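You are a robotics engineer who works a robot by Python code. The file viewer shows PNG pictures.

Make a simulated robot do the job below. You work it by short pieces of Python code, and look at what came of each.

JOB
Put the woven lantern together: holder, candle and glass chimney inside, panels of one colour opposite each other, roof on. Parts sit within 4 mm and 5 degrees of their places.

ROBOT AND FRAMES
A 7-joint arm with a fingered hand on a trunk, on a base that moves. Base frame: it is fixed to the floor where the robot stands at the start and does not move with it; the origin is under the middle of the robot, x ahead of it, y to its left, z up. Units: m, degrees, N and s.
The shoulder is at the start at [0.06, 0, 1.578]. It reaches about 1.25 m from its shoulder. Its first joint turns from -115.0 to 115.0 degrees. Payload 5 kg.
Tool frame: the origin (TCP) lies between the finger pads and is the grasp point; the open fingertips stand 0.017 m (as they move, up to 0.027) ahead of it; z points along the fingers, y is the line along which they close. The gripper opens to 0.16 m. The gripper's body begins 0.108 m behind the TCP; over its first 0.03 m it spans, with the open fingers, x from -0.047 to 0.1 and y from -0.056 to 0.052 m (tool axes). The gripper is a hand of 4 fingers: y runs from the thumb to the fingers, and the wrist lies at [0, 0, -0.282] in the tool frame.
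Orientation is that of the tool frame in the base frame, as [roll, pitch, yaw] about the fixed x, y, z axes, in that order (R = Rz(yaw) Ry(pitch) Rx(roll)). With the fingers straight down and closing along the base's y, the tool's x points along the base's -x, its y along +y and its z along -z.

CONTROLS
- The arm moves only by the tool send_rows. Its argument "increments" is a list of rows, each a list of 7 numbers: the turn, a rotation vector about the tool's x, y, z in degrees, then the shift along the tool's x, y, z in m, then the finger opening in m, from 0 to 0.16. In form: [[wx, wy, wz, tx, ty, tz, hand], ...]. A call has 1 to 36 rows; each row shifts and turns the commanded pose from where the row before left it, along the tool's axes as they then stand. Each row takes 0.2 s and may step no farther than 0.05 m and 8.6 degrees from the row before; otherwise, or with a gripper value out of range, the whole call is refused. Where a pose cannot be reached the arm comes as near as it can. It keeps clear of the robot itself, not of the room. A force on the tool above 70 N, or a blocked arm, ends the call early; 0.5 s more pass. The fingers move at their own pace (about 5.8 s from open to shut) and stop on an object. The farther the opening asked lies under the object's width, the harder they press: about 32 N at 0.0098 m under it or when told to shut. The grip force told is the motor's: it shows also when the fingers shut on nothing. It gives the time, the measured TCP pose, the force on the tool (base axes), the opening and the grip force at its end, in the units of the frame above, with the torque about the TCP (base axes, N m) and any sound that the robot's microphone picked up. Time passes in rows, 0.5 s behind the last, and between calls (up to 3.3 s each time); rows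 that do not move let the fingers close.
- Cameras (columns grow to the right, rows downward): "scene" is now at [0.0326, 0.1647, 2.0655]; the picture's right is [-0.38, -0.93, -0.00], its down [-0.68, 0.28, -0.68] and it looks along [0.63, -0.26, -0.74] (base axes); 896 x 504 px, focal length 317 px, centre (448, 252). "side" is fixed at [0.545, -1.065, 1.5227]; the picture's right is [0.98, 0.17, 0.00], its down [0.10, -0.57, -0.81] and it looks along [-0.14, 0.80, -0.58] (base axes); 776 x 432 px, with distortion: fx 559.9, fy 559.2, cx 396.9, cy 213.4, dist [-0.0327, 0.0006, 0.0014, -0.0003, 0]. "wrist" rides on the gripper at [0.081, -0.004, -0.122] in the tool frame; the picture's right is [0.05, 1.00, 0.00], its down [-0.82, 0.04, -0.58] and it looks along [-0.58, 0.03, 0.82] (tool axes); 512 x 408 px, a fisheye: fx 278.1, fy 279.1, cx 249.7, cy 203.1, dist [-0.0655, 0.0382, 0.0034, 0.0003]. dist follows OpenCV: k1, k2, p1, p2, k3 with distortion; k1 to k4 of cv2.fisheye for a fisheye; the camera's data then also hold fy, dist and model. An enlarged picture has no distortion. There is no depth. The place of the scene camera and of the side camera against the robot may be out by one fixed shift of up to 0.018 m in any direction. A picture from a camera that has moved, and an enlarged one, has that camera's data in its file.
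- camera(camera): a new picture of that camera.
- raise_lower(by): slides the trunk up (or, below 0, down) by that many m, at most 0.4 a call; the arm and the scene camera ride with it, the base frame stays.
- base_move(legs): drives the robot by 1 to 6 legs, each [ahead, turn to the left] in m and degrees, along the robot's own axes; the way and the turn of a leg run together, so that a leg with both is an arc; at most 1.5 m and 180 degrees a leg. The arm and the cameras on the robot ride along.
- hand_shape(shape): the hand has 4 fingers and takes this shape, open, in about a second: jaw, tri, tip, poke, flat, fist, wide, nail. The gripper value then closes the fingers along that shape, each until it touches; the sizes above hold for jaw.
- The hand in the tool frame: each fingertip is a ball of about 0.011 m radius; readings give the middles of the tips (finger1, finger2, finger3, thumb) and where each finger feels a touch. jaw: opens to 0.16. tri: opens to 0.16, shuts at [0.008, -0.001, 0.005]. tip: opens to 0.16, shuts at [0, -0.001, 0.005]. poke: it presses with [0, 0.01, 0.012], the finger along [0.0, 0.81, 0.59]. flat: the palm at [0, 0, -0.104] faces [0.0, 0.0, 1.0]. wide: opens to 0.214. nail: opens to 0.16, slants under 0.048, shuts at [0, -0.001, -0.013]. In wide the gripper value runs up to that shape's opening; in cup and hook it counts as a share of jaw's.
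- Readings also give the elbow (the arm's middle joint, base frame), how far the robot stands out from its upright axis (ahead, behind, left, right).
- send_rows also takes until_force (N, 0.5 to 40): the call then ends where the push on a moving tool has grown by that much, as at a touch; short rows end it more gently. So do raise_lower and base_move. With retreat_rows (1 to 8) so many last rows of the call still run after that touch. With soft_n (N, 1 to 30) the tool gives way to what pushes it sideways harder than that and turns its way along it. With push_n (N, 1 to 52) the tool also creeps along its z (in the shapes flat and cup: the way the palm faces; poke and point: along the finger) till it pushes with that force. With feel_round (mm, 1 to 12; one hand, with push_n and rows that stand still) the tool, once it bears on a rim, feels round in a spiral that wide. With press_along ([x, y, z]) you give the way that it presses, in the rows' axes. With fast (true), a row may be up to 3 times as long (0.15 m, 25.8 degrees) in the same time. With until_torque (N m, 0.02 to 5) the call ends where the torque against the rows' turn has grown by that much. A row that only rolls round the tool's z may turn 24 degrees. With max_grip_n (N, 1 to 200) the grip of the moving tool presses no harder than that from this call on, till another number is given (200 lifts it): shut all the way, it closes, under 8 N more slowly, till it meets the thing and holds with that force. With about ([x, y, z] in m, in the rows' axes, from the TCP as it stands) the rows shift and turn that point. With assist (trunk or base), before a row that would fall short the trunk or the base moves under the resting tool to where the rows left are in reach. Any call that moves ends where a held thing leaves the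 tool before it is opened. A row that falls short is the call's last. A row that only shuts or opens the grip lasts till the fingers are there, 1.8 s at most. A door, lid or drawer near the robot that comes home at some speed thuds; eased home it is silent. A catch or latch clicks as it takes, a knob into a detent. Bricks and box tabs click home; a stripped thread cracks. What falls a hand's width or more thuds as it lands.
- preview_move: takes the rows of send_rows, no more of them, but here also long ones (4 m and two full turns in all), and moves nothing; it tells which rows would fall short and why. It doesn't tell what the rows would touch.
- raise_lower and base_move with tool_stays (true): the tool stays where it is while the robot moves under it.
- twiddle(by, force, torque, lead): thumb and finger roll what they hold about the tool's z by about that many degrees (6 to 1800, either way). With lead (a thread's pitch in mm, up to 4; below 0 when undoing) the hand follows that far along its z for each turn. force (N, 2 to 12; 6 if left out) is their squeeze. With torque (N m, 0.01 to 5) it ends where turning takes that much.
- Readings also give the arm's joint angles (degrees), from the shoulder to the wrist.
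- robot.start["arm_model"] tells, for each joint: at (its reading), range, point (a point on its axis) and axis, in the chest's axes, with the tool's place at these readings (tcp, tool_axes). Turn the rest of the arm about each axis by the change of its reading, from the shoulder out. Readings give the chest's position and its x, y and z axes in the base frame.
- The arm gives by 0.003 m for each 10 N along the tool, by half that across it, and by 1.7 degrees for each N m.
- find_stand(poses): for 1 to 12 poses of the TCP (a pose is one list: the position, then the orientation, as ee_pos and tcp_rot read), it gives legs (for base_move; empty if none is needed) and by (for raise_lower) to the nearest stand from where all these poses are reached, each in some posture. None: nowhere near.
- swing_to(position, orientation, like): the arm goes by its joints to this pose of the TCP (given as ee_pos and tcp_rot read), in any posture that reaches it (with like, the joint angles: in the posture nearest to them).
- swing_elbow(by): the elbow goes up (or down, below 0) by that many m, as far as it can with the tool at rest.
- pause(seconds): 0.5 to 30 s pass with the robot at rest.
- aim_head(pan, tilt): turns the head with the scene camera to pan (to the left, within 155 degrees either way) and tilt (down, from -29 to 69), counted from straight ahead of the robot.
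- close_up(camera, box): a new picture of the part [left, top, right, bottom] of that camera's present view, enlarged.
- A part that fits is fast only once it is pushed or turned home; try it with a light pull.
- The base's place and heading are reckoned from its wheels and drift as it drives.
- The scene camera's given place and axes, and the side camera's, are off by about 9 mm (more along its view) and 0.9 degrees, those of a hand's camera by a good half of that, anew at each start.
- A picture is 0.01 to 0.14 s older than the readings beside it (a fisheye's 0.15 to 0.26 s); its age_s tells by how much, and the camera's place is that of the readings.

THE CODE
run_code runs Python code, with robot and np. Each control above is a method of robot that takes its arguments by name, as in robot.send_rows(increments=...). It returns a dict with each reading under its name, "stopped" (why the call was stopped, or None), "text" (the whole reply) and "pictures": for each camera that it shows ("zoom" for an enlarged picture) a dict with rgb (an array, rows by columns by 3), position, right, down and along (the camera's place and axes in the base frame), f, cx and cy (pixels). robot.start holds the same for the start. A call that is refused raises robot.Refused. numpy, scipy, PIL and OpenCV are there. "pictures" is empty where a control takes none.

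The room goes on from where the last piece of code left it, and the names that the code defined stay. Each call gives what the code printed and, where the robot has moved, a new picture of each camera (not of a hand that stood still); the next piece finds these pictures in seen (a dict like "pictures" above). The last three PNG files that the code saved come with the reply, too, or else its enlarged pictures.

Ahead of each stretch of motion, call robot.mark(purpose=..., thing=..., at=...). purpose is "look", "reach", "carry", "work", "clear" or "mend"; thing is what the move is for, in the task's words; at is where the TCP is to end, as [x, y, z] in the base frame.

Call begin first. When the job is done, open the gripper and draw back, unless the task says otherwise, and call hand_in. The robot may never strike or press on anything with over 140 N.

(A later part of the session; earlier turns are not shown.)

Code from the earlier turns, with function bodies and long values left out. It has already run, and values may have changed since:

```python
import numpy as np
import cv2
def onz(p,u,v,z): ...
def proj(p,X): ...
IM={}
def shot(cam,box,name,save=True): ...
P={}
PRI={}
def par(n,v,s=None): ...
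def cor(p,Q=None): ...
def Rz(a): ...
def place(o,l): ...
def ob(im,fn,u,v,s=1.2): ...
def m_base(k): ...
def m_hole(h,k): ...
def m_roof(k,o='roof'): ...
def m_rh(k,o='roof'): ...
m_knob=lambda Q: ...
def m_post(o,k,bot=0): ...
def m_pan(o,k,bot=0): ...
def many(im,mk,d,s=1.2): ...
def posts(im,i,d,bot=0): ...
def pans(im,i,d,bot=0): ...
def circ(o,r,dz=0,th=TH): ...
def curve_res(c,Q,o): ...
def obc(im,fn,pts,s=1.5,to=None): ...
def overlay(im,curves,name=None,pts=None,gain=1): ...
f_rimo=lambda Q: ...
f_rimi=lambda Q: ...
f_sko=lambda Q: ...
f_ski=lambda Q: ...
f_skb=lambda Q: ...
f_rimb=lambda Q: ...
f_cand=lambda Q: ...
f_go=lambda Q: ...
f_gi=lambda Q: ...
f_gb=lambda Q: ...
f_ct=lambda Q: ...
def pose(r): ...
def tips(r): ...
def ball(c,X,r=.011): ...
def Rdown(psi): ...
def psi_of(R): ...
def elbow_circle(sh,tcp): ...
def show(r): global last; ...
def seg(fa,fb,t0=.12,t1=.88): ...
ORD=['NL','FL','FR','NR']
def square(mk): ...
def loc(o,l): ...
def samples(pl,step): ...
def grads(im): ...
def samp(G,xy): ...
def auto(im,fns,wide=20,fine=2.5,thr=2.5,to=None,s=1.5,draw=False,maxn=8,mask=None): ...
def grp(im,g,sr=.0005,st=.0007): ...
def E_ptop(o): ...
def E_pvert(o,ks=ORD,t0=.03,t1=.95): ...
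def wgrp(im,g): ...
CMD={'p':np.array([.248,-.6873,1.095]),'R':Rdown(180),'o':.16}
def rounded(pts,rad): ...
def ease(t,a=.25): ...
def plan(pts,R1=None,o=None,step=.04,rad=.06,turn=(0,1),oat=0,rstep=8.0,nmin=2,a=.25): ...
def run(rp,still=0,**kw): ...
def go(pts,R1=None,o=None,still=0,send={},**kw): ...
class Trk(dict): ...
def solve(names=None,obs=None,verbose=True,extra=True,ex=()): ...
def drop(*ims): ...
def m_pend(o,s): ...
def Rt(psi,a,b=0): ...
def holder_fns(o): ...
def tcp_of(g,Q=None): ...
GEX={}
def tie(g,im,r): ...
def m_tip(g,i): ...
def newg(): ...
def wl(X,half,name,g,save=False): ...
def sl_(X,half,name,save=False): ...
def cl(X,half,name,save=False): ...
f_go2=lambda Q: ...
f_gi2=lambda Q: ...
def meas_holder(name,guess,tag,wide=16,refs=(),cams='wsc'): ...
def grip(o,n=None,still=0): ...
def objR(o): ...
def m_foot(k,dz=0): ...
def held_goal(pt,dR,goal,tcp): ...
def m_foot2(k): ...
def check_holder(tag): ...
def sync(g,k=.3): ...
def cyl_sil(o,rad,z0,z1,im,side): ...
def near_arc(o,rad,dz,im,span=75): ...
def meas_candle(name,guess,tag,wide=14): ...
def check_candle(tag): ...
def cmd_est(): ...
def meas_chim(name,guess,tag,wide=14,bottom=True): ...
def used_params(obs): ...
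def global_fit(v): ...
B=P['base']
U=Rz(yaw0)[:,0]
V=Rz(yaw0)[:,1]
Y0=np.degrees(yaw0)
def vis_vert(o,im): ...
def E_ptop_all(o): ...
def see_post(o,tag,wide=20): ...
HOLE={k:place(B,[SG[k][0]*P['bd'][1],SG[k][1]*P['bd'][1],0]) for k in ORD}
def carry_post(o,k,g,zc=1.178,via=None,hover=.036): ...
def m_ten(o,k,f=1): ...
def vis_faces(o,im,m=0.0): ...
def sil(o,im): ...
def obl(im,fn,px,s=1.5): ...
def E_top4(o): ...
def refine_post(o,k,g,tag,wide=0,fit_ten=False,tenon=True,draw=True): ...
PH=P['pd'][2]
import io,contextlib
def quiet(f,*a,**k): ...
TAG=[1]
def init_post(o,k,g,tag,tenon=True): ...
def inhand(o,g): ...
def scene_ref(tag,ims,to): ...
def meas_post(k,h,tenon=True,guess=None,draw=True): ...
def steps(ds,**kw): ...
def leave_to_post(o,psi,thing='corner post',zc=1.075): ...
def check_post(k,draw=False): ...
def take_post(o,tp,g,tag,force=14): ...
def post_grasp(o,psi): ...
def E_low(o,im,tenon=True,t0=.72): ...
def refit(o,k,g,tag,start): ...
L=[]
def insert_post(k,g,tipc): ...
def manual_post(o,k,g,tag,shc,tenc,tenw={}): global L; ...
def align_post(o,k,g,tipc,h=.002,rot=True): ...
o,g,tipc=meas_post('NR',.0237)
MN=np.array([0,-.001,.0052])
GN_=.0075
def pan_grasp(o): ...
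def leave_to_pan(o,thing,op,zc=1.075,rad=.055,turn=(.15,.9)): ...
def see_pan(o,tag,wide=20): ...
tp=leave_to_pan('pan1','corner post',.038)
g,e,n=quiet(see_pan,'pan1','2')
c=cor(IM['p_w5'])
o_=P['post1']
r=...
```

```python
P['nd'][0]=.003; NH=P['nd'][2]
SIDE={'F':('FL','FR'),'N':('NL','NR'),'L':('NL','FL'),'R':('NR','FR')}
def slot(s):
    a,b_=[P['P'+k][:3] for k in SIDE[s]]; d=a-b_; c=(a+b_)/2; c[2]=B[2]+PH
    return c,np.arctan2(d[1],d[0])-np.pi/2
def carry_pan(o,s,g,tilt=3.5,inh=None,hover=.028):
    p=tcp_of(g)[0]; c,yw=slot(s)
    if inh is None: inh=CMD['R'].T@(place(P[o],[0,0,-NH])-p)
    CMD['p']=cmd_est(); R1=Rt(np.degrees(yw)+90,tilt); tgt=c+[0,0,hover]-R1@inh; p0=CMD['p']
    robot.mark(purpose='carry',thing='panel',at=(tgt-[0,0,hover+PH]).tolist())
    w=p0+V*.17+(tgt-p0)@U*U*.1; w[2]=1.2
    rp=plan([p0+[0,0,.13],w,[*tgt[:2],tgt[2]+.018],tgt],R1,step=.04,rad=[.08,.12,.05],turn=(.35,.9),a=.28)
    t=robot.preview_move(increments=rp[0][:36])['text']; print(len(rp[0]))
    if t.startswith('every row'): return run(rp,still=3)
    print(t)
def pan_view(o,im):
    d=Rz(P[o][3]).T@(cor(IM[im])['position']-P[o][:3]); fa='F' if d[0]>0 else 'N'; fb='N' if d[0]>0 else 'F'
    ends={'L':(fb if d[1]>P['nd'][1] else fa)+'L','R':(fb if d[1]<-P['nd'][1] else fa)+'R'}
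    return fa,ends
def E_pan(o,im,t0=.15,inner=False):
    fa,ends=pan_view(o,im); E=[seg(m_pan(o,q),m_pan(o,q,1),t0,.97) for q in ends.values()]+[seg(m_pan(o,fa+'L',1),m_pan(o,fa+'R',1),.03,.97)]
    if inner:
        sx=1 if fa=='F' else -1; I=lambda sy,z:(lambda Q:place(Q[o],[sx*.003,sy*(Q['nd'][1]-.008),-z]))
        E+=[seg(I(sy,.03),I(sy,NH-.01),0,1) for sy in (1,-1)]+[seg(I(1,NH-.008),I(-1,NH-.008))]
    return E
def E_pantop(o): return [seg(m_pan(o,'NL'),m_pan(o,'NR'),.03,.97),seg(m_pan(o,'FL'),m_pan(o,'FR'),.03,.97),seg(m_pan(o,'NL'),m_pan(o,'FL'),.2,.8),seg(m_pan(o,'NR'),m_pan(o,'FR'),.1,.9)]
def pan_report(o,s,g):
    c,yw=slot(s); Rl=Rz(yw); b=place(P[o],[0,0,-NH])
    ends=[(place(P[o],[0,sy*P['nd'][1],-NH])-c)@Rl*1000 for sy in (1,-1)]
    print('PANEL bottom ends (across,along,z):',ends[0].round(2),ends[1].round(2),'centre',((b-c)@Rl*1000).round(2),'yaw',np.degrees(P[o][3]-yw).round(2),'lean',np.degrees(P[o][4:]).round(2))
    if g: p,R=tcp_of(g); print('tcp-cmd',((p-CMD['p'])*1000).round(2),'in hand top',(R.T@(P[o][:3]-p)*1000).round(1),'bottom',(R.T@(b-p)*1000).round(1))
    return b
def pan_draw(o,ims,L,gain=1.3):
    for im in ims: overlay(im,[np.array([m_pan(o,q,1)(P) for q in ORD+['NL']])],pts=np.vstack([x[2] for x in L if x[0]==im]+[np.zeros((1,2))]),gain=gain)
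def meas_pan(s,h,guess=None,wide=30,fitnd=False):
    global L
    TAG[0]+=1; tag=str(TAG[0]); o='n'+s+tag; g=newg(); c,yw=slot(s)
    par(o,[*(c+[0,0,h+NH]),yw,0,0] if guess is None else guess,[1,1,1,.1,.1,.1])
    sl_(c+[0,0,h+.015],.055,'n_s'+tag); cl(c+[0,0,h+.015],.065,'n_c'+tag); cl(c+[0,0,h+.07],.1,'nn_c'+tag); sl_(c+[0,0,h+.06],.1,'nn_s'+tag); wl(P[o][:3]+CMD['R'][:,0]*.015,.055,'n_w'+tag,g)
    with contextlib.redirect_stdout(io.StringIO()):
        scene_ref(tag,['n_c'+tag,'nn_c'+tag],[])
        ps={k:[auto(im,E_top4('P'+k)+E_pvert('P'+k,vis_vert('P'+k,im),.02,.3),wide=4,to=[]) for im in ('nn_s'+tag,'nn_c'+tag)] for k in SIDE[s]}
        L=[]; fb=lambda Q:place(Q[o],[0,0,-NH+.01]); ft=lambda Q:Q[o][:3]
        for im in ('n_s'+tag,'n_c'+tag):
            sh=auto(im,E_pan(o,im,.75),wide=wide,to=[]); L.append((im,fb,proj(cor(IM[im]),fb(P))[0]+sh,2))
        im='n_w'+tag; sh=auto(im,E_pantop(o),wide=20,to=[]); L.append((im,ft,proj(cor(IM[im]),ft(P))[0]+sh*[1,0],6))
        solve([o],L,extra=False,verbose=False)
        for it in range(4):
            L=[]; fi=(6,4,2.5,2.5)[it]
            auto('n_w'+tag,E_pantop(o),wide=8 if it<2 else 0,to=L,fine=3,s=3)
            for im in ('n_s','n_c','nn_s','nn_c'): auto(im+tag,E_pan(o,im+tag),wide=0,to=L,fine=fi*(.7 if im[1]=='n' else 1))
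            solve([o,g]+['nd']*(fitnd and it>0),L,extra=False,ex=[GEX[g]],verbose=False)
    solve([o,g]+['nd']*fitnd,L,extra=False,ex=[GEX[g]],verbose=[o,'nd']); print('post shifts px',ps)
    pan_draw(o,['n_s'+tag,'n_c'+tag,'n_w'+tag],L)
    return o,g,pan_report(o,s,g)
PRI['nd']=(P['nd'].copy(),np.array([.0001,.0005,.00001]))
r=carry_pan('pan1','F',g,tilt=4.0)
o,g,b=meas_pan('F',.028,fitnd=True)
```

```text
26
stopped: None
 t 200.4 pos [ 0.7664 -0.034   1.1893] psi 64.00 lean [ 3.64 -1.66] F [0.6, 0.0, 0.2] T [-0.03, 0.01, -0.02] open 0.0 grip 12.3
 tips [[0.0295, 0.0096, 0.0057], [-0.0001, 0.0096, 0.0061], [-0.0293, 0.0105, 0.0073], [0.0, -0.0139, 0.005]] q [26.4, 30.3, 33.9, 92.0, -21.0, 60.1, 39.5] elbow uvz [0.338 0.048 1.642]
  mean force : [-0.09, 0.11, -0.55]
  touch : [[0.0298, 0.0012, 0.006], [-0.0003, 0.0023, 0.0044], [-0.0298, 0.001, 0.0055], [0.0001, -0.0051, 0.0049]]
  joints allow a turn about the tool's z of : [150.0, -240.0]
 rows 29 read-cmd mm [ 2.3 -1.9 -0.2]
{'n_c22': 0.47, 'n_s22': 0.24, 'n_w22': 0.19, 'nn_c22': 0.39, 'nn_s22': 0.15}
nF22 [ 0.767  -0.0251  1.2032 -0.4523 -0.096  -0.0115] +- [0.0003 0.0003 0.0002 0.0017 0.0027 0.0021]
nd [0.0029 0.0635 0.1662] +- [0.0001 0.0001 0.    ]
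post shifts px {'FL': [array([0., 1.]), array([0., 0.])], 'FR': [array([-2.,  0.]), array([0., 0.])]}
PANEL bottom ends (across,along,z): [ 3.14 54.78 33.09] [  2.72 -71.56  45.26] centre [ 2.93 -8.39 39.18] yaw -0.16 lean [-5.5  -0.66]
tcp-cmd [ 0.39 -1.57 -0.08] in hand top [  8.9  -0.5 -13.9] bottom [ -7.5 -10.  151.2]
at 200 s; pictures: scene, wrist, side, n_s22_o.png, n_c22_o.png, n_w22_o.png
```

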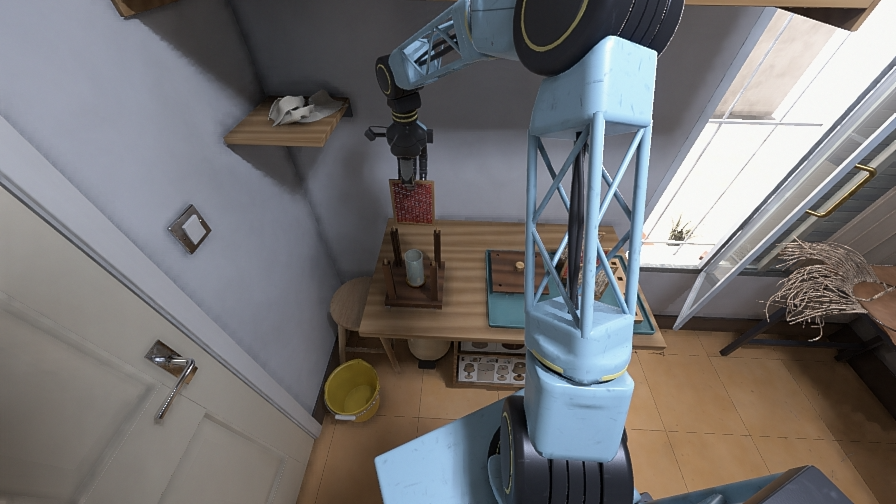

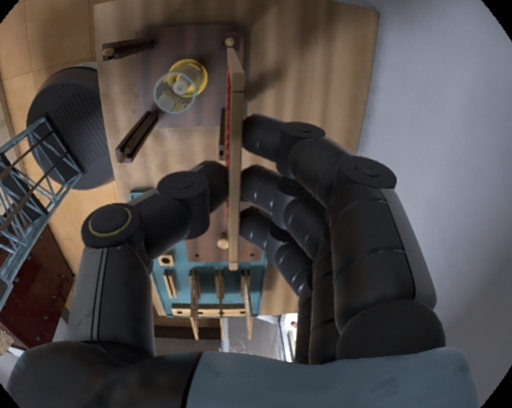

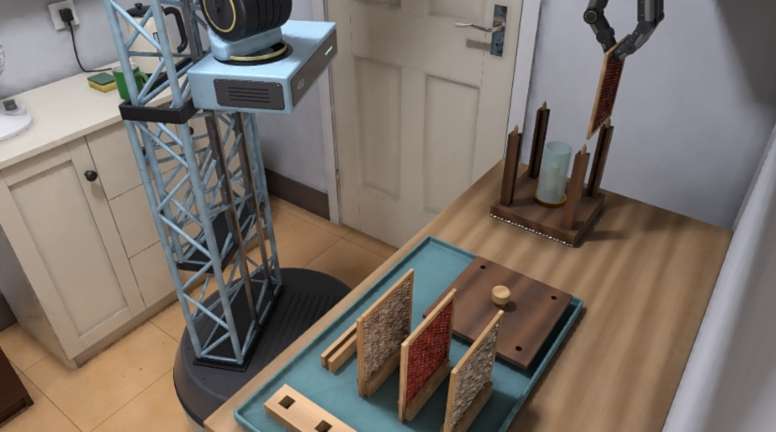

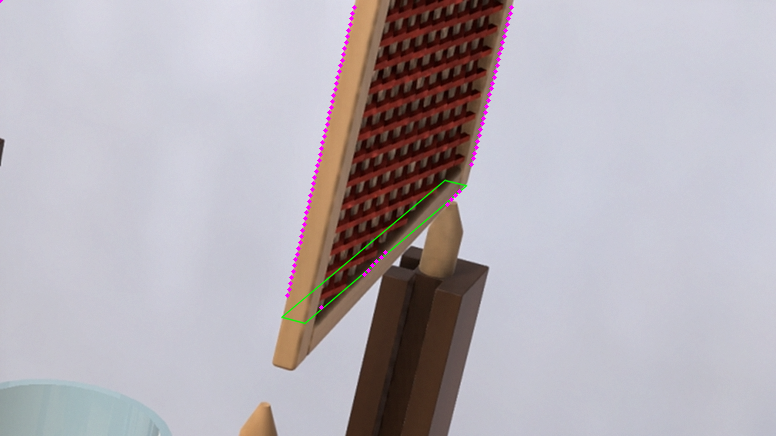

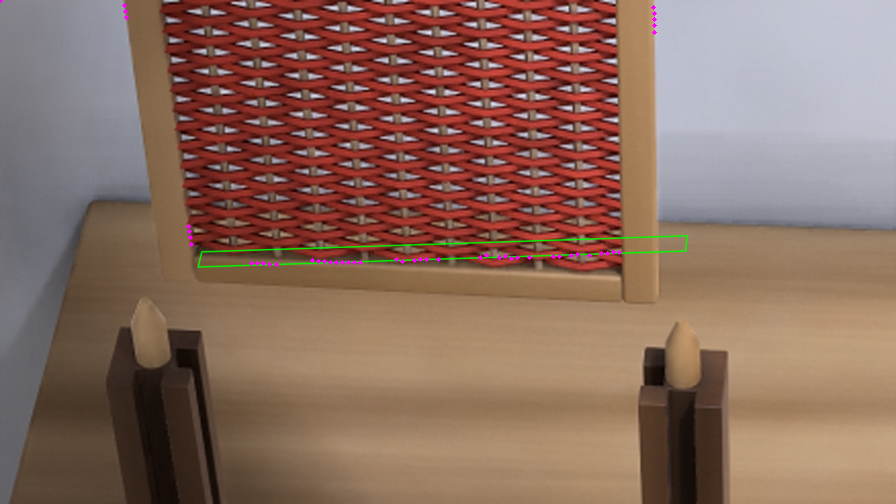

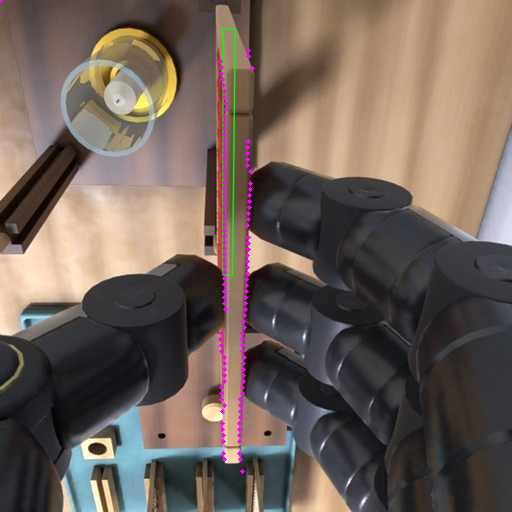

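```python
from scipy.ndimage import percentile_filter, median_filter
def clean_shift(im,fns,wide):
    c=cor(IM[im]);gx,gy=grads(im);H_,W=gx.shape[:2]
    mag=np.sqrt((gx**2+gy**2).sum(2)); tex=cv2.medianBlur(np.clip(mag*8,0,255).astype(np.uint8),21).astype(float)/8
    tex=cv2.dilate(tex,np.ones((13,13)))
    S=[samples(proj(c,fn(P)),4) for fn in fns]; X=np.vstack([a[0] for a in S]);N=np.vstack([a[2] for a in S]); ok=(X[:,0]>5)&(X[:,0]<W-5)&(X[:,1]>5)&(X[:,1]<H_-5);X=X[ok];N=N[ok]; best=(-1,None)
    for du in range(-wide,wide+1):
        for dv in range(-wide,wide+1):
            i=np.clip((X[:,1]+dv).astype(int),0,H_-1);j=np.clip((X[:,0]+du).astype(int),0,W-1);a=gx[i,j];b_=gy[i,j]
            sc=(np.clip(np.linalg.norm(a*N[:,:1]+b_*N[:,1:],axis=1)-np.linalg.norm(b_*N[:,:1]-a*N[:,1:],axis=1),0,8)*(tex[i,j]<5)).sum()
            if sc>best[0]: best=(sc,np.array([du,dv],float))
    return best[1]
def fit_pan(o,s,g,tag,wide=22,fitnd=False,picks=None,t1=.97):
    global L
    with contextlib.redirect_stdout(io.StringIO()):
        L=[]; fb=lambda Q:place(Q[o],[0,0,-NH+.01]); ft=lambda Q:Q[o][:3]; shs=[]
        if picks:
            for im,q,px in picks: obl(im+tag,m_pan(o,q,1),px,2)
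        else:
            for im in ('n_s'+tag,'n_c'+tag):
                sh=clean_shift(im,E_pan(o,im,.75),wide); shs.append(sh); L.append((im,fb,proj(cor(IM[im]),fb(P))[0]+sh,2))
        im='n_w'+tag; sh=auto(im,E_pantop(o),wide=20,to=[]); L.append((im,ft,proj(cor(IM[im]),ft(P))[0]+sh*[1,0],6))
        solve([o],L,extra=False,verbose=False)
        for it in range(4):
            L=[]; fi=(5,3.5,2.5,2.5)[it]
            auto('n_w'+tag,E_pantop(o),wide=6 if it<2 else 0,to=L,fine=3,s=3)
            for im in ('n_s','n_c','nn_s','nn_c'): auto(im+tag,E_pan(o,im+tag),wide=0,to=L,fine=fi*(.7 if im[1]=='n' else 1),thr=1.8)
            solve([o,g]+['nd']*(fitnd and it>0),L,extra=False,ex=[GEX[g]],verbose=False)
    print(shs); solve([o,g]+['nd']*fitnd,L,extra=False,ex=[GEX[g]],verbose=[o,'nd'])
    pan_draw(o,['n_s'+tag,'n_c'+tag,'n_w'+tag],L)
    return pan_report(o,s,g)
def meas_pan(s,h,guess=None,wide=22,fitnd=False):
    TAG[0]+=1; tag=str(TAG[0]); o='n'+s+tag; g=newg(); c,yw=slot(s)
    par(o,[*(c+[0,0,h+NH]),yw,0,0] if guess is None else guess,[1,1,1,.1,.1,.1])
    sl_(c+[0,0,h+.01],.055,'n_s'+tag); cl(c+[0,0,h+.01],.065,'n_c'+tag); cl(c+[0,0,h+.07],.1,'nn_c'+tag); sl_(c+[0,0,h+.06],.1,'nn_s'+tag); wl(P[o][:3]+CMD['R'][:,0]*.022,.058,'n_w'+tag,g)
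    with contextlib.redirect_stdout(io.StringIO()):
        scene_ref(tag,['n_c'+tag,'nn_c'+tag],[])
        ps={k:[auto(im,E_top4('P'+k)+E_pvert('P'+k,vis_vert('P'+k,im),.02,.3),wide=4,to=[]) for im in ('nn_s'+tag,'nn_c'+tag)] for k in SIDE[s]}
    print('post shifts px',ps)
    return o,g,fit_pan(o,s,g,tag,wide,fitnd)
P['nd']=PRI['nd'][0].copy()
o,g,b=meas_pan('F',.028,fitnd=True)
```

```text
post shifts px {'FL': [array([0., 1.]), array([0., 1.])], 'FR': [array([-2.,  0.]), array([0., 0.])]}
[array([ 5., -4.]), array([ 2., -5.])]
{'n_c23': 0.13, 'n_s23': 0.16, 'n_w23': 0.13, 'nn_c23': 0.1, 'nn_s23': 0.16}
nF23 [ 0.765  -0.0344  1.1936 -0.4524  0.0105  0.0153] +- [0.0003 0.0002 0.0002 0.0016 0.002  0.002 ]
nd [0.0029 0.0639 0.1662] +- [0.0001 0.0001 0.    ]
PANEL bottom ends (across,along,z): [ 0.96 63.93 29.49] [  0.57 -63.82  28.14] centre [ 0.77  0.05 28.81] yaw -0.17 lean [0.6  0.87]
tcp-cmd [ 1.9 -2.3 -0. ] in hand top [-0.4 -0.5 -4.2] bottom [  0.9 -14.7 161.4]
at 200 s; pictures: n_s23_o.png, n_c23_o.png, n_w23_o.png
```

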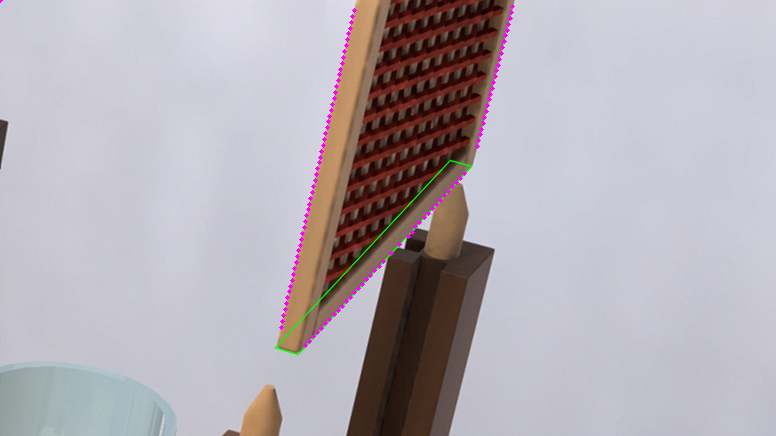

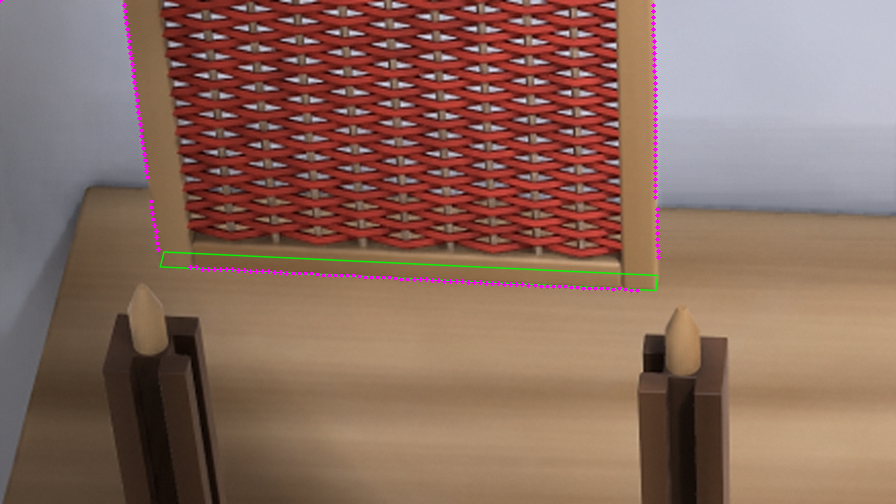

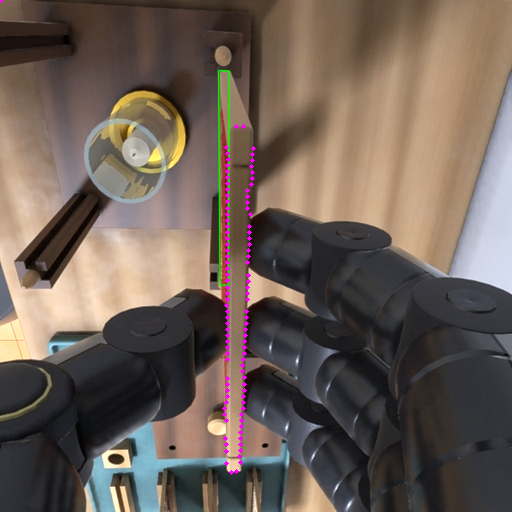

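```python
def align_pan(o,s,g,b,h=.003,k=.7):
    c,yw=slot(s); p,R=tcp_of(g); sync(g,k)
    tgt,R1=held_goal(b,Rz(yw)@objR(P[o]).T,c+[0,0,h],p); dz=CMD['p'][2]-tgt[2]
    pts=[tgt+[0,0,dz*.6],tgt] if dz>.012 else [tgt]
    return go(pts,R1,step=.006,rstep=1,nmin=3,still=3,rad=.005,turn=(0,.45) if dz>.012 else (0,1))
r=align_pan(o,'F',g,b)
o,g,b=meas_pan('F',.003,wide=12)
```

```text
stopped: None
 t 202.3 pos [ 0.7643 -0.0313  1.1654] psi 64.00 lean [ 4.27 -2.41] F [-0.3, -0.3, -0.5] T [-0.02, -0.02, -0.01] open 0.0 grip 12.0
 tips [[0.0295, 0.0096, 0.0057], [-0.0001, 0.0096, 0.0061], [-0.0293, 0.0105, 0.0073], [0.0, -0.0139, 0.005]] q [26.1, 31.2, 33.9, 94.3, -23.4, 56.9, 41.8] elbow uvz [0.344 0.048 1.638]
  mean force : [-0.23, -0.28, -0.58]
  touch : [[0.0301, 0.0011, 0.0058], [-0.0004, 0.0023, 0.005], [-0.0305, 0.0018, 0.0063], [0.0001, -0.0049, 0.0055]]
  joints allow a turn about the tool's z of : [190.0, -240.0]
 rows 9 read-cmd mm [0.5 0.2 1.7]
post shifts px {'FL': [array([ 1., -1.]), array([ 0., -1.])], 'FR': [array([1., 0.]), array([0., 0.])]}
[array([ 5., -2.]), array([-1., -6.])]
{'n_c24': 0.17, 'n_s24': 0.1, 'n_w24': 0.15, 'nn_c24': 0.12, 'nn_s24': 0.1}
nF24 [ 0.7634 -0.0316  1.169  -0.4528  0.001  -0.0032] +- [0.0002 0.0002 0.0001 0.0012 0.002  0.0018]
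PANEL bottom ends (across,along,z): [ 1.36 64.12  4.26] [  0.93 -63.65   4.13] centre [1.15 0.24 4.2 ] yaw -0.19 lean [ 0.06 -0.18]
tcp-cmd [ 0.64 -0.06  1.39] in hand top [-0.6 -0.5 -4. ] bottom [  0.5 -14.2 161.6]
at 202 s; pictures: scene, wrist, side, n_s24_o.png, n_c24_o.png, n_w24_o.png
```

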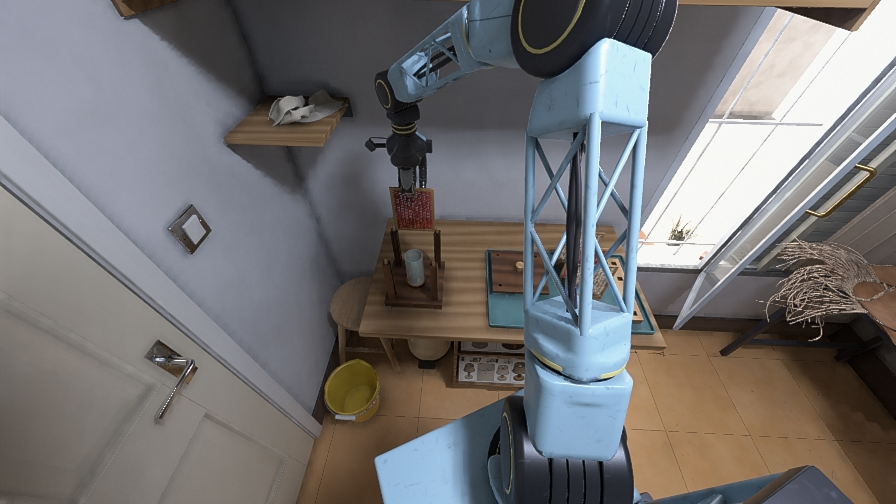

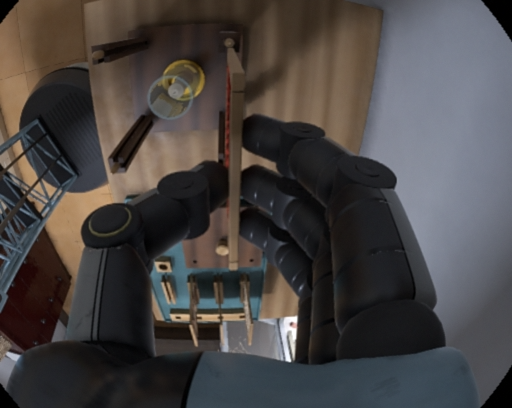

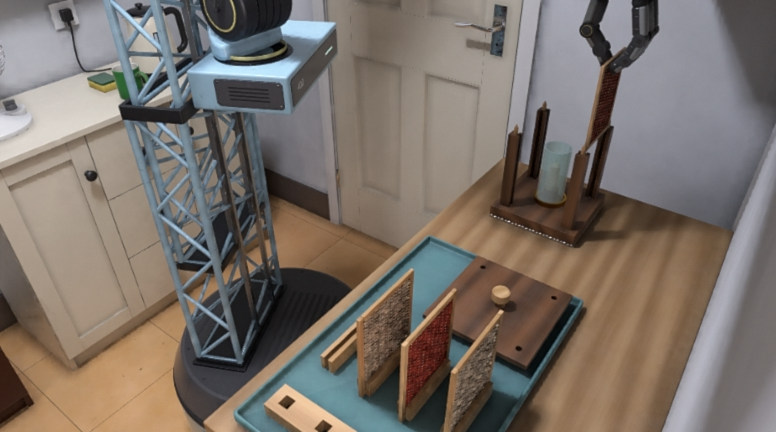

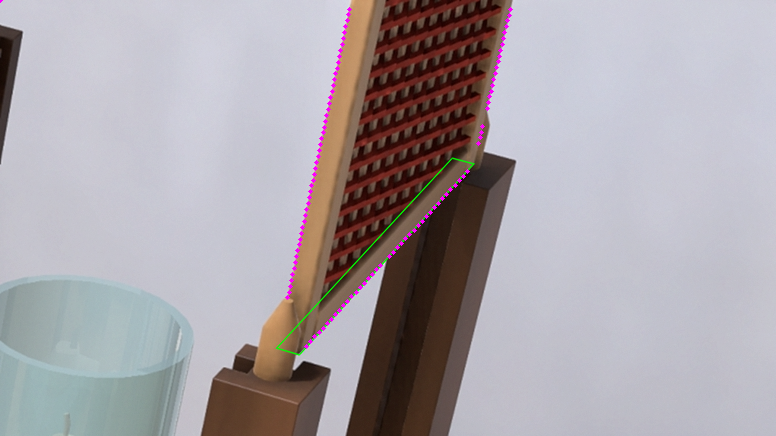

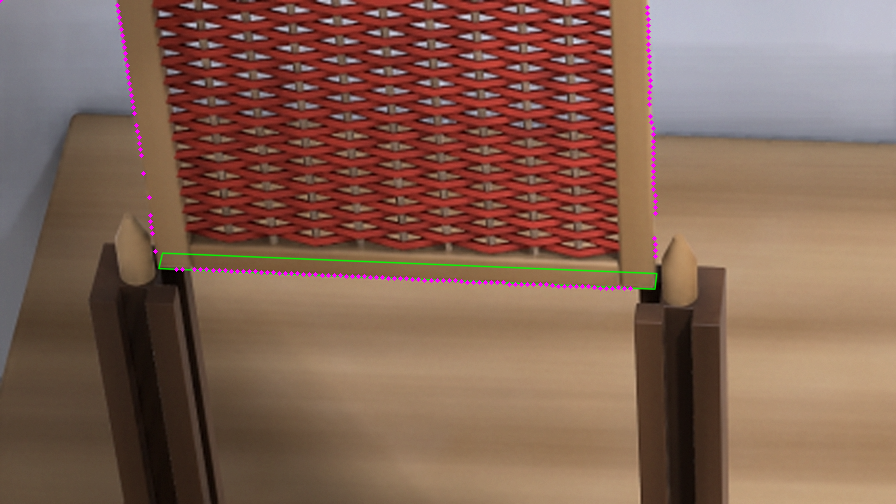

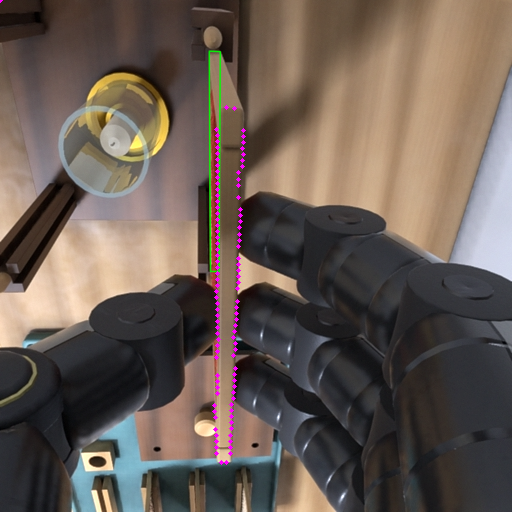

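```python
def enter_pan(s,g,b,depth=.009):
    c,yw=slot(s); sync(g,1); p0=CMD['p'].copy(); e=b-c; n=int(np.ceil((e[2]+.001)/.0012)); rest=e[2]+depth-n*.0012
    r=steps([[-e[0],-e[1],0]]+[[0,0,-.0012]]*n+[[0,0,-rest/2]]*2,until_force=2.5)
    d=(p0-pose(r)[0])[2]-e[2]; print('panel in by mm',d*1000)
    sl_(c,.05,'e_s',True); cl(c,.06,'e_c',True); shot('wrist',[200,25,280,105],'e_w')
    return r,d,p0[2]-e[2]-PH
r,d,zseat=enter_pan('F',g,b)
```

```text
stopped: None
 t 204.4 pos [ 0.7621 -0.0319  1.1519] psi 64.00 lean [ 4.4  -2.37] F [0.0, 0.4, 0.1] T [0.01, -0.02, 0.01] open 0.0005 grip 12.1
 tips [[0.029, 0.0094, 0.0067], [-0.0001, 0.0096, 0.0061], [-0.0293, 0.0105, 0.0073], [0.0003, -0.0134, 0.0046]] q [25.8, 31.7, 33.4, 95.2, -23.8, 55.4, 42.2] elbow uvz [0.349 0.046 1.634]
  touch : [[0.0302, 0.0024, 0.0058], [-0.0001, 0.0022, 0.005], [-0.0302, 0.001, 0.0059], [-0.001, -0.0042, 0.005]]
  joints allow a turn about the tool's z of : [190.0, -240.0]
 rows 8 read-cmd mm [-1.2 -0.7 -0. ]
panel in by mm 9.000316550244914
at 204 s; pictures: scene, wrist, side, e_s.png, e_c.png, e_w.png
```

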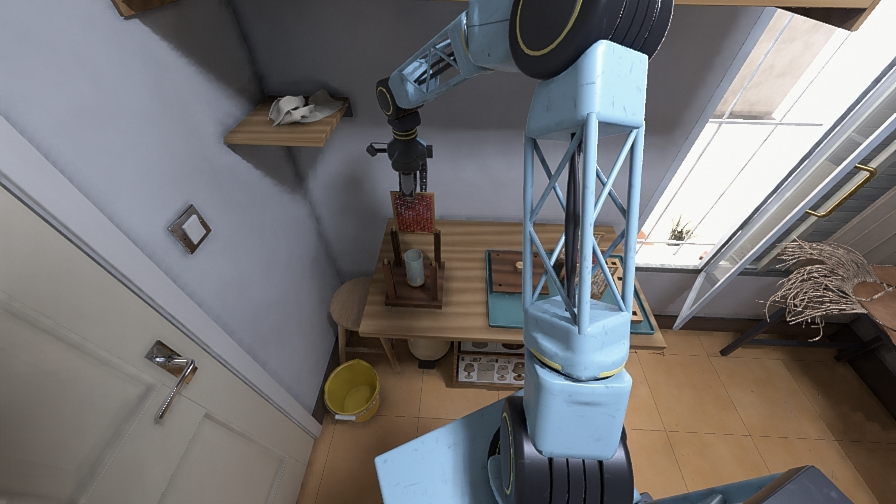

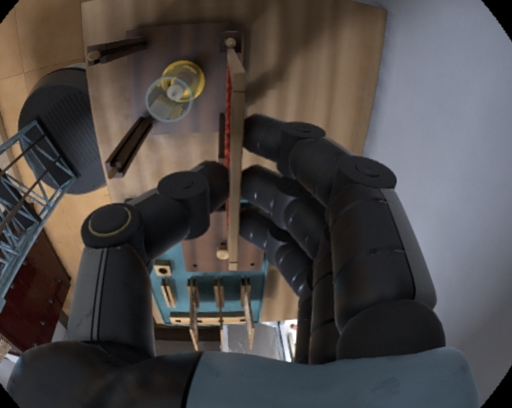

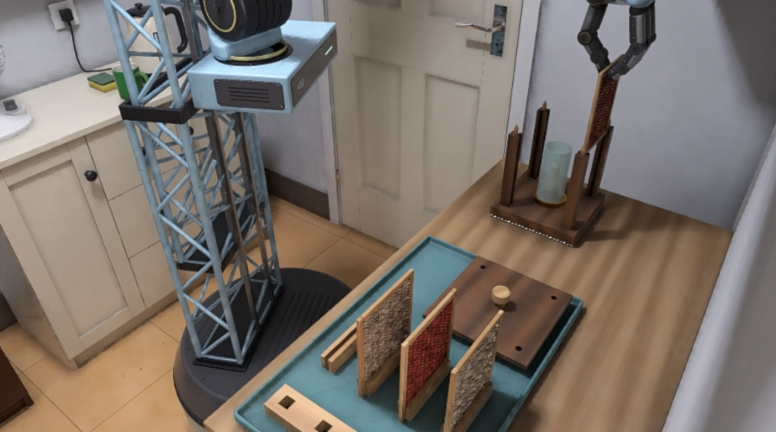

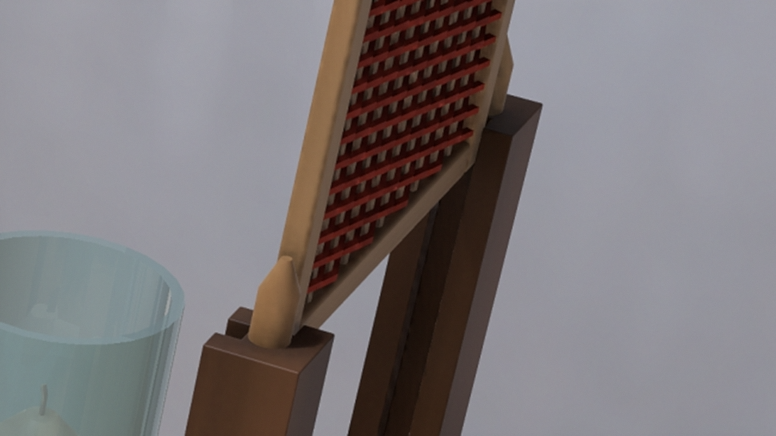

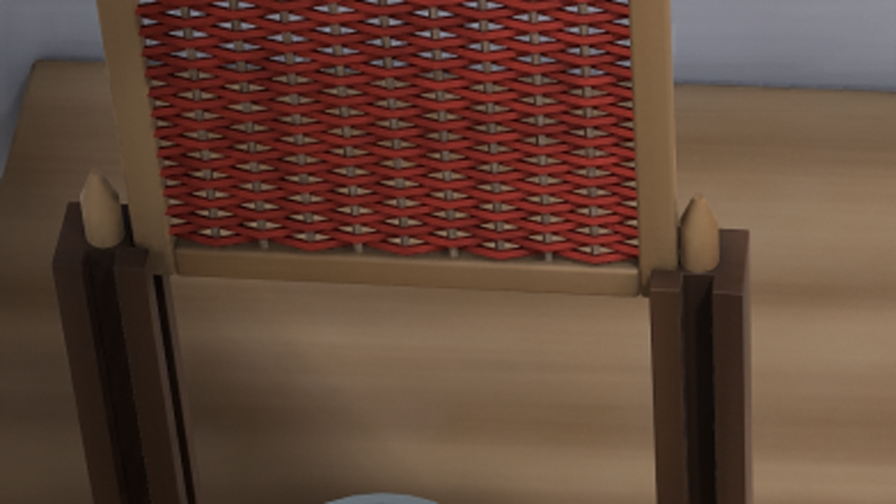

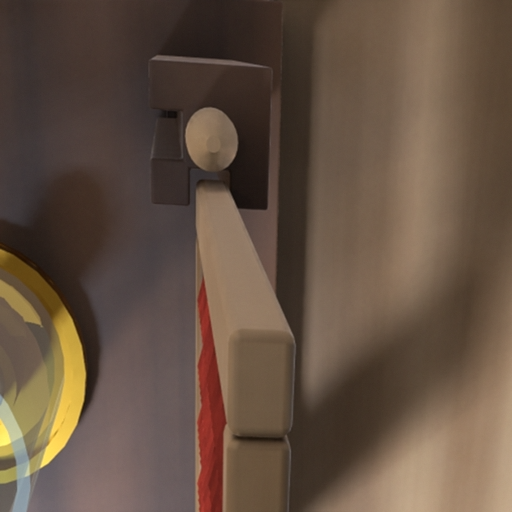

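```python
def slide_pan(s,zseat):
    D=CMD['p'][2]-zseat+.004; n=int(np.ceil(D/.005))
    r=steps([[0,0,-D/n]]*n,until_force=3.5); print('above seat mm',(pose(r)[0][2]-zseat)*1000)
    c,yw=slot(s); sl_(c-[0,0,.075],.095,'e_s',True); cl(c-[0,0,.075],.095,'e_c',True); return r
r=slide_pan('F',zseat)
```

```text
stopped: stopped in row 33: the force on the tool changed by as much as was asked; the commanded pose now lies on the row's line, as far along as the tool got
 t 211.6 pos [ 0.7654 -0.0303  0.9917] psi 64.00 lean [ 4.4  -2.37] F [0.3, -0.7, 1.8] T [0.05, -0.03, -0.01] open 0.0005 grip 12.1
 tips [[0.029, 0.0094, 0.0067], [-0.0001, 0.0096, 0.0061], [-0.0293, 0.0105, 0.0073], [0.0003, -0.0134, 0.0046]] q [20.8, 41.9, 26.6, 99.8, -30.8, 41.1, 48.4] elbow uvz [0.413 0.075 1.573]
  touch : [[0.0301, 0.0015, 0.006], [0.0002, 0.0018, 0.005], [-0.0297, 0.0026, 0.0059], [0.0001, -0.0043, 0.0056]]
  joints allow a turn about the tool's z of : [190.0, -240.0]
  stopped in row 33 : the force on the tool changed by as much as was asked; the commanded pose now lies on the row's line, as far along as the tool got
 rows 33 read-cmd mm [0. 0. 0.]
above seat mm 0.3756919669715142
at 212 s; pictures: scene, wrist, side, e_s.png, e_c.png
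```

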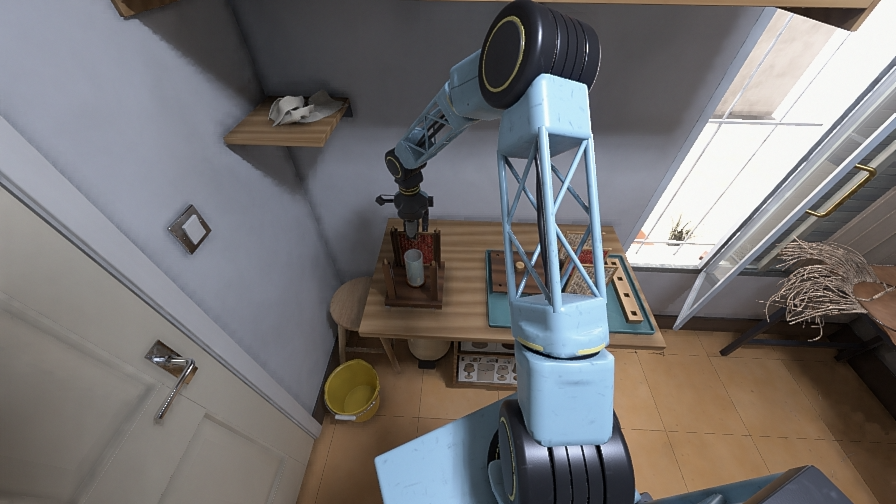

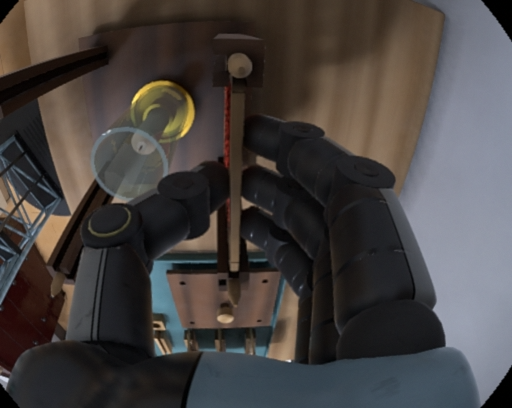

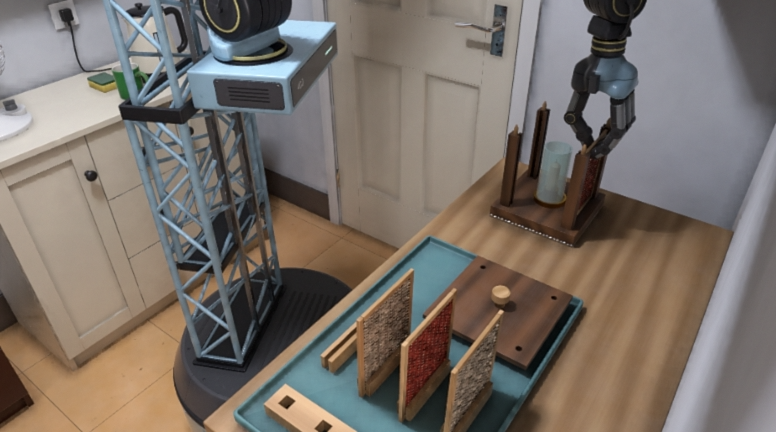

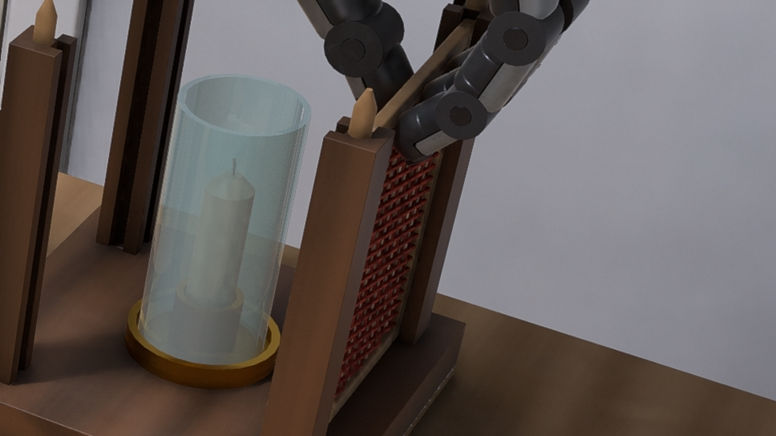

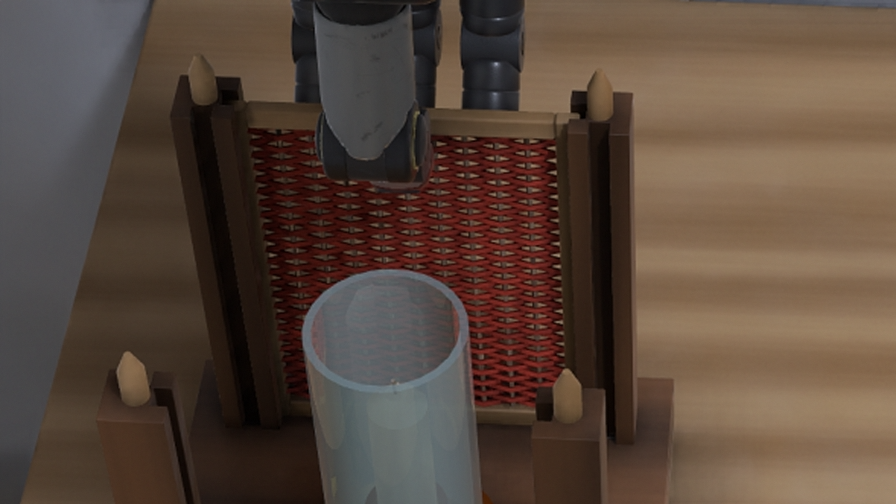

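```python
def fetch_pan(o,s,tag):
    tp=leave_to_pan(o,'panel',.022,zc=1.085,rad=.05,turn=(.18,.9))
    if tp is None: return
    for k in ORD: check_post(k)
    g,e,n=quiet(see_pan,o,tag+'a')
    if n<60 or np.abs(tcp_of(g)[0]-CMD['p']).max()>.0045: print('look first'); return
    sync(g,.7); r=go([tp],step=.012,still=2)
    g,e,n=quiet(see_pan,o,tag+'b')
    if r['stopped'] or 'touch' in r or np.abs(e).max()>.0025 or n<60: print('look first'); return
    r=grip(0.0,12,still=2)
    if any(t is None for t in r.get('touch',[None])): print('not all touch'); return
    return g
g=fetch_pan('pan2','L','3')
if g:
    inh=CMD['R'].T@(place(P['pan2'],[0,0,-NH])-tcp_of(g)[0]); inh[1]=-.0142
    r=carry_pan('pan2','L',g,tilt=4.7,inh=inh)
    if r and not r['stopped']: o,g,b=meas_pan('L',.028)
```

```text
stopped: None
 t 213.0 pos [ 0.7654 -0.0301  0.9916] psi 64.00 lean [ 4.27 -2.41] F [-0.1, -0.1, 0.2] T [-0.02, 0.01, 0.02] open 0.0223 grip 0.2
 tips [[0.0295, 0.0208, 0.0052], [-0.0007, 0.0214, 0.0065], [-0.0304, 0.0208, 0.0067], [-0.0004, -0.0238, 0.0043]] q [20.8, 41.9, 26.6, 99.8, -30.8, 41.1, 48.4] elbow uvz [0.415 0.08  1.575]
  mean force : [-0.27, -0.2, 0.43]
  joints allow a turn about the tool's z of : [190.0, -240.0]
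stopped: None
 t 218.3 pos [ 0.4323 -0.5007  1.0087] psi 64.30 lean [ 3.2  -1.43] F [0.0, 0.1, 0.2] T [0.01, 0.01, -0.01] open 0.0272 grip 0.0
 tips [[0.0303, 0.0243, 0.0055], [-0.0002, 0.0241, 0.0062], [-0.0306, 0.0241, 0.0065], [0.0001, -0.027, 0.0037]] q [75.2, 34.0, 26.7, 111.6, -22.3, 36.1, -9.3] elbow uvz [ 0.275 -0.197  1.618]
  mean force : [-0.37, 0.0, -0.22]
  joints allow a turn about the tool's z of : [250.0, -190.0]
 rows 25 read-cmd mm [-1.9  1.4 -1.8]
NL top off (u,v,z) mm [ 0.0063 -0.1612  0.1104] yaw -0.45 lean [0.09 0.1 ] pts 351
FL top off (u,v,z) mm [0.0991 0.455  0.2082] yaw 0.17 lean [ 0.08 -0.02] pts 327
FR top off (u,v,z) mm [-0.2119 -0.1998  0.1268] yaw -0.11 lean [ 0.02 -0.03] pts 349
NR top off (u,v,z) mm [ 0.1055 -0.1178  0.2691] yaw -0.55 lean [ 0.12 -0.04] pts 356
{'n_w3a': 0.56}
g51 [ 0.0009 -0.0025 -0.0004 -0.0012 -0.0012 -0.0005] +- [0.0015 0.0015 0.0015 0.0003 0.0003 0.0006]
tcp-cmd [-2.6194  2.0538 -1.5468] pinch err [-0.8183  0.8221 38.5779]
stopped: None
 t 219.9 pos [ 0.434  -0.5035  0.9715] psi 64.30 lean [ 3.2  -1.43] F [0.4, 0.0, -0.2] T [0.03, -0.01, -0.02] open 0.0272 grip 0.1
 tips [[0.0303, 0.0243, 0.0055], [-0.0002, 0.0241, 0.0062], [-0.0306, 0.0241, 0.0065], [0.0001, -0.027, 0.0037]] q [73.3, 37.3, 24.2, 111.6, -23.9, 32.8, -8.1] elbow uvz [ 0.292 -0.209  1.602]
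  mean force : [0.17, -0.27, -0.02]
  joints allow a turn about the tool's z of : [250.0, -200.0]
 rows 7 read-cmd mm [-0.2 -1.4  1. ]
{'n_w3b': 0.48}
g52 [ 0.0001 -0.0017  0.0005 -0.001   0.0001  0.0003] +- [0.0015 0.0015 0.0015 0.0002 0.0002 0.0006]
tcp-cmd [-0.8358  0.1183  0.4112] pinch err [0.2409 0.7667 0.4598]
stopped: None
 t 221.9 pos [ 0.4349 -0.5019  0.9713] psi 64.30 lean [ 3.15 -1.52] F [0.5, -0.2, 0.3] T [-0.04, 0.02, 0.04] open 0.001 grip 12.1
 tips [[0.0304, 0.0109, 0.0055], [0.0, 0.0095, 0.0065], [-0.0303, 0.0104, 0.0062], [-0.0005, -0.0145, 0.0039]] q [73.1, 37.2, 24.2, 111.7, -24.0, 32.7, -8.0] elbow uvz [ 0.293 -0.208  1.601]
  mean force : [-0.07, -0.08, 0.02]
  touch : [[0.0299, 0.0016, 0.0048], [-0.0002, 0.0028, 0.0059], [-0.0306, 0.0019, 0.0054], [0.0, -0.0041, 0.0049]]
  joints allow a turn about the tool's z of : [250.0, -200.0]
32
stopped: None
 t 229.0 pos [0.7334 0.0618 1.1918] psi 154.40 lean [2.06 4.77] F [0.1, -0.2, -0.4] T [-0.02, 0.01, 0.02] open 0.0018 grip 11.4
 tips [[0.0304, 0.0109, 0.0055], [0.0003, 0.0111, 0.0062], [-0.0303, 0.0104, 0.0062], [-0.0005, -0.0145, 0.0039]] q [35.7, 34.7, 55.7, 96.0, -27.5, 62.2, -37.5] elbow uvz [0.362 0.008 1.624]
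  mean force : [0.06, 0.07, -0.52]
  touch : [[0.0309, 0.0036, 0.005], [-0.0004, 0.0028, 0.0064], [-0.0308, 0.0001, 0.0052], [0.0001, -0.0032, 0.0053]]
  joints allow a turn about the tool's z of : [240.0, -160.0]
 rows 35 read-cmd mm [ 2.4 -1.1  0.6]
post shifts px {'NL': [array([-1.,  0.]), array([-4., -4.])], 'FL': [array([1., 1.]), array([1., 0.])]}
[array([6., 1.]), array([ 1., -3.])]
{'n_c29': 0.27, 'n_s29': 0.31, 'n_w29': 0.2, 'nn_c29': 0.25, 'nn_s29': 0.24}
nL29 [ 0.733   0.0606  1.1931  1.1174  0.011  -0.0021] +- [0.0003 0.0002 0.0001 0.0012 0.002  0.0018]
PANEL bottom ends (across,along,z): [ 0.4  62.68 29.01] [ -0.77 -65.08  27.6 ] centre [-0.18 -1.2  28.3 ] yaw -0.53 lean [ 0.63 -0.12]
tcp-cmd [ 1.58 -1.65  0.19] in hand top [-0.6 -0.3 -1.8] bottom [  0.8 -14.8 163.7]
at 229 s; pictures: scene, wrist, side, n_s29_o.png, n_c29_o.png, n_w29_o.png
```

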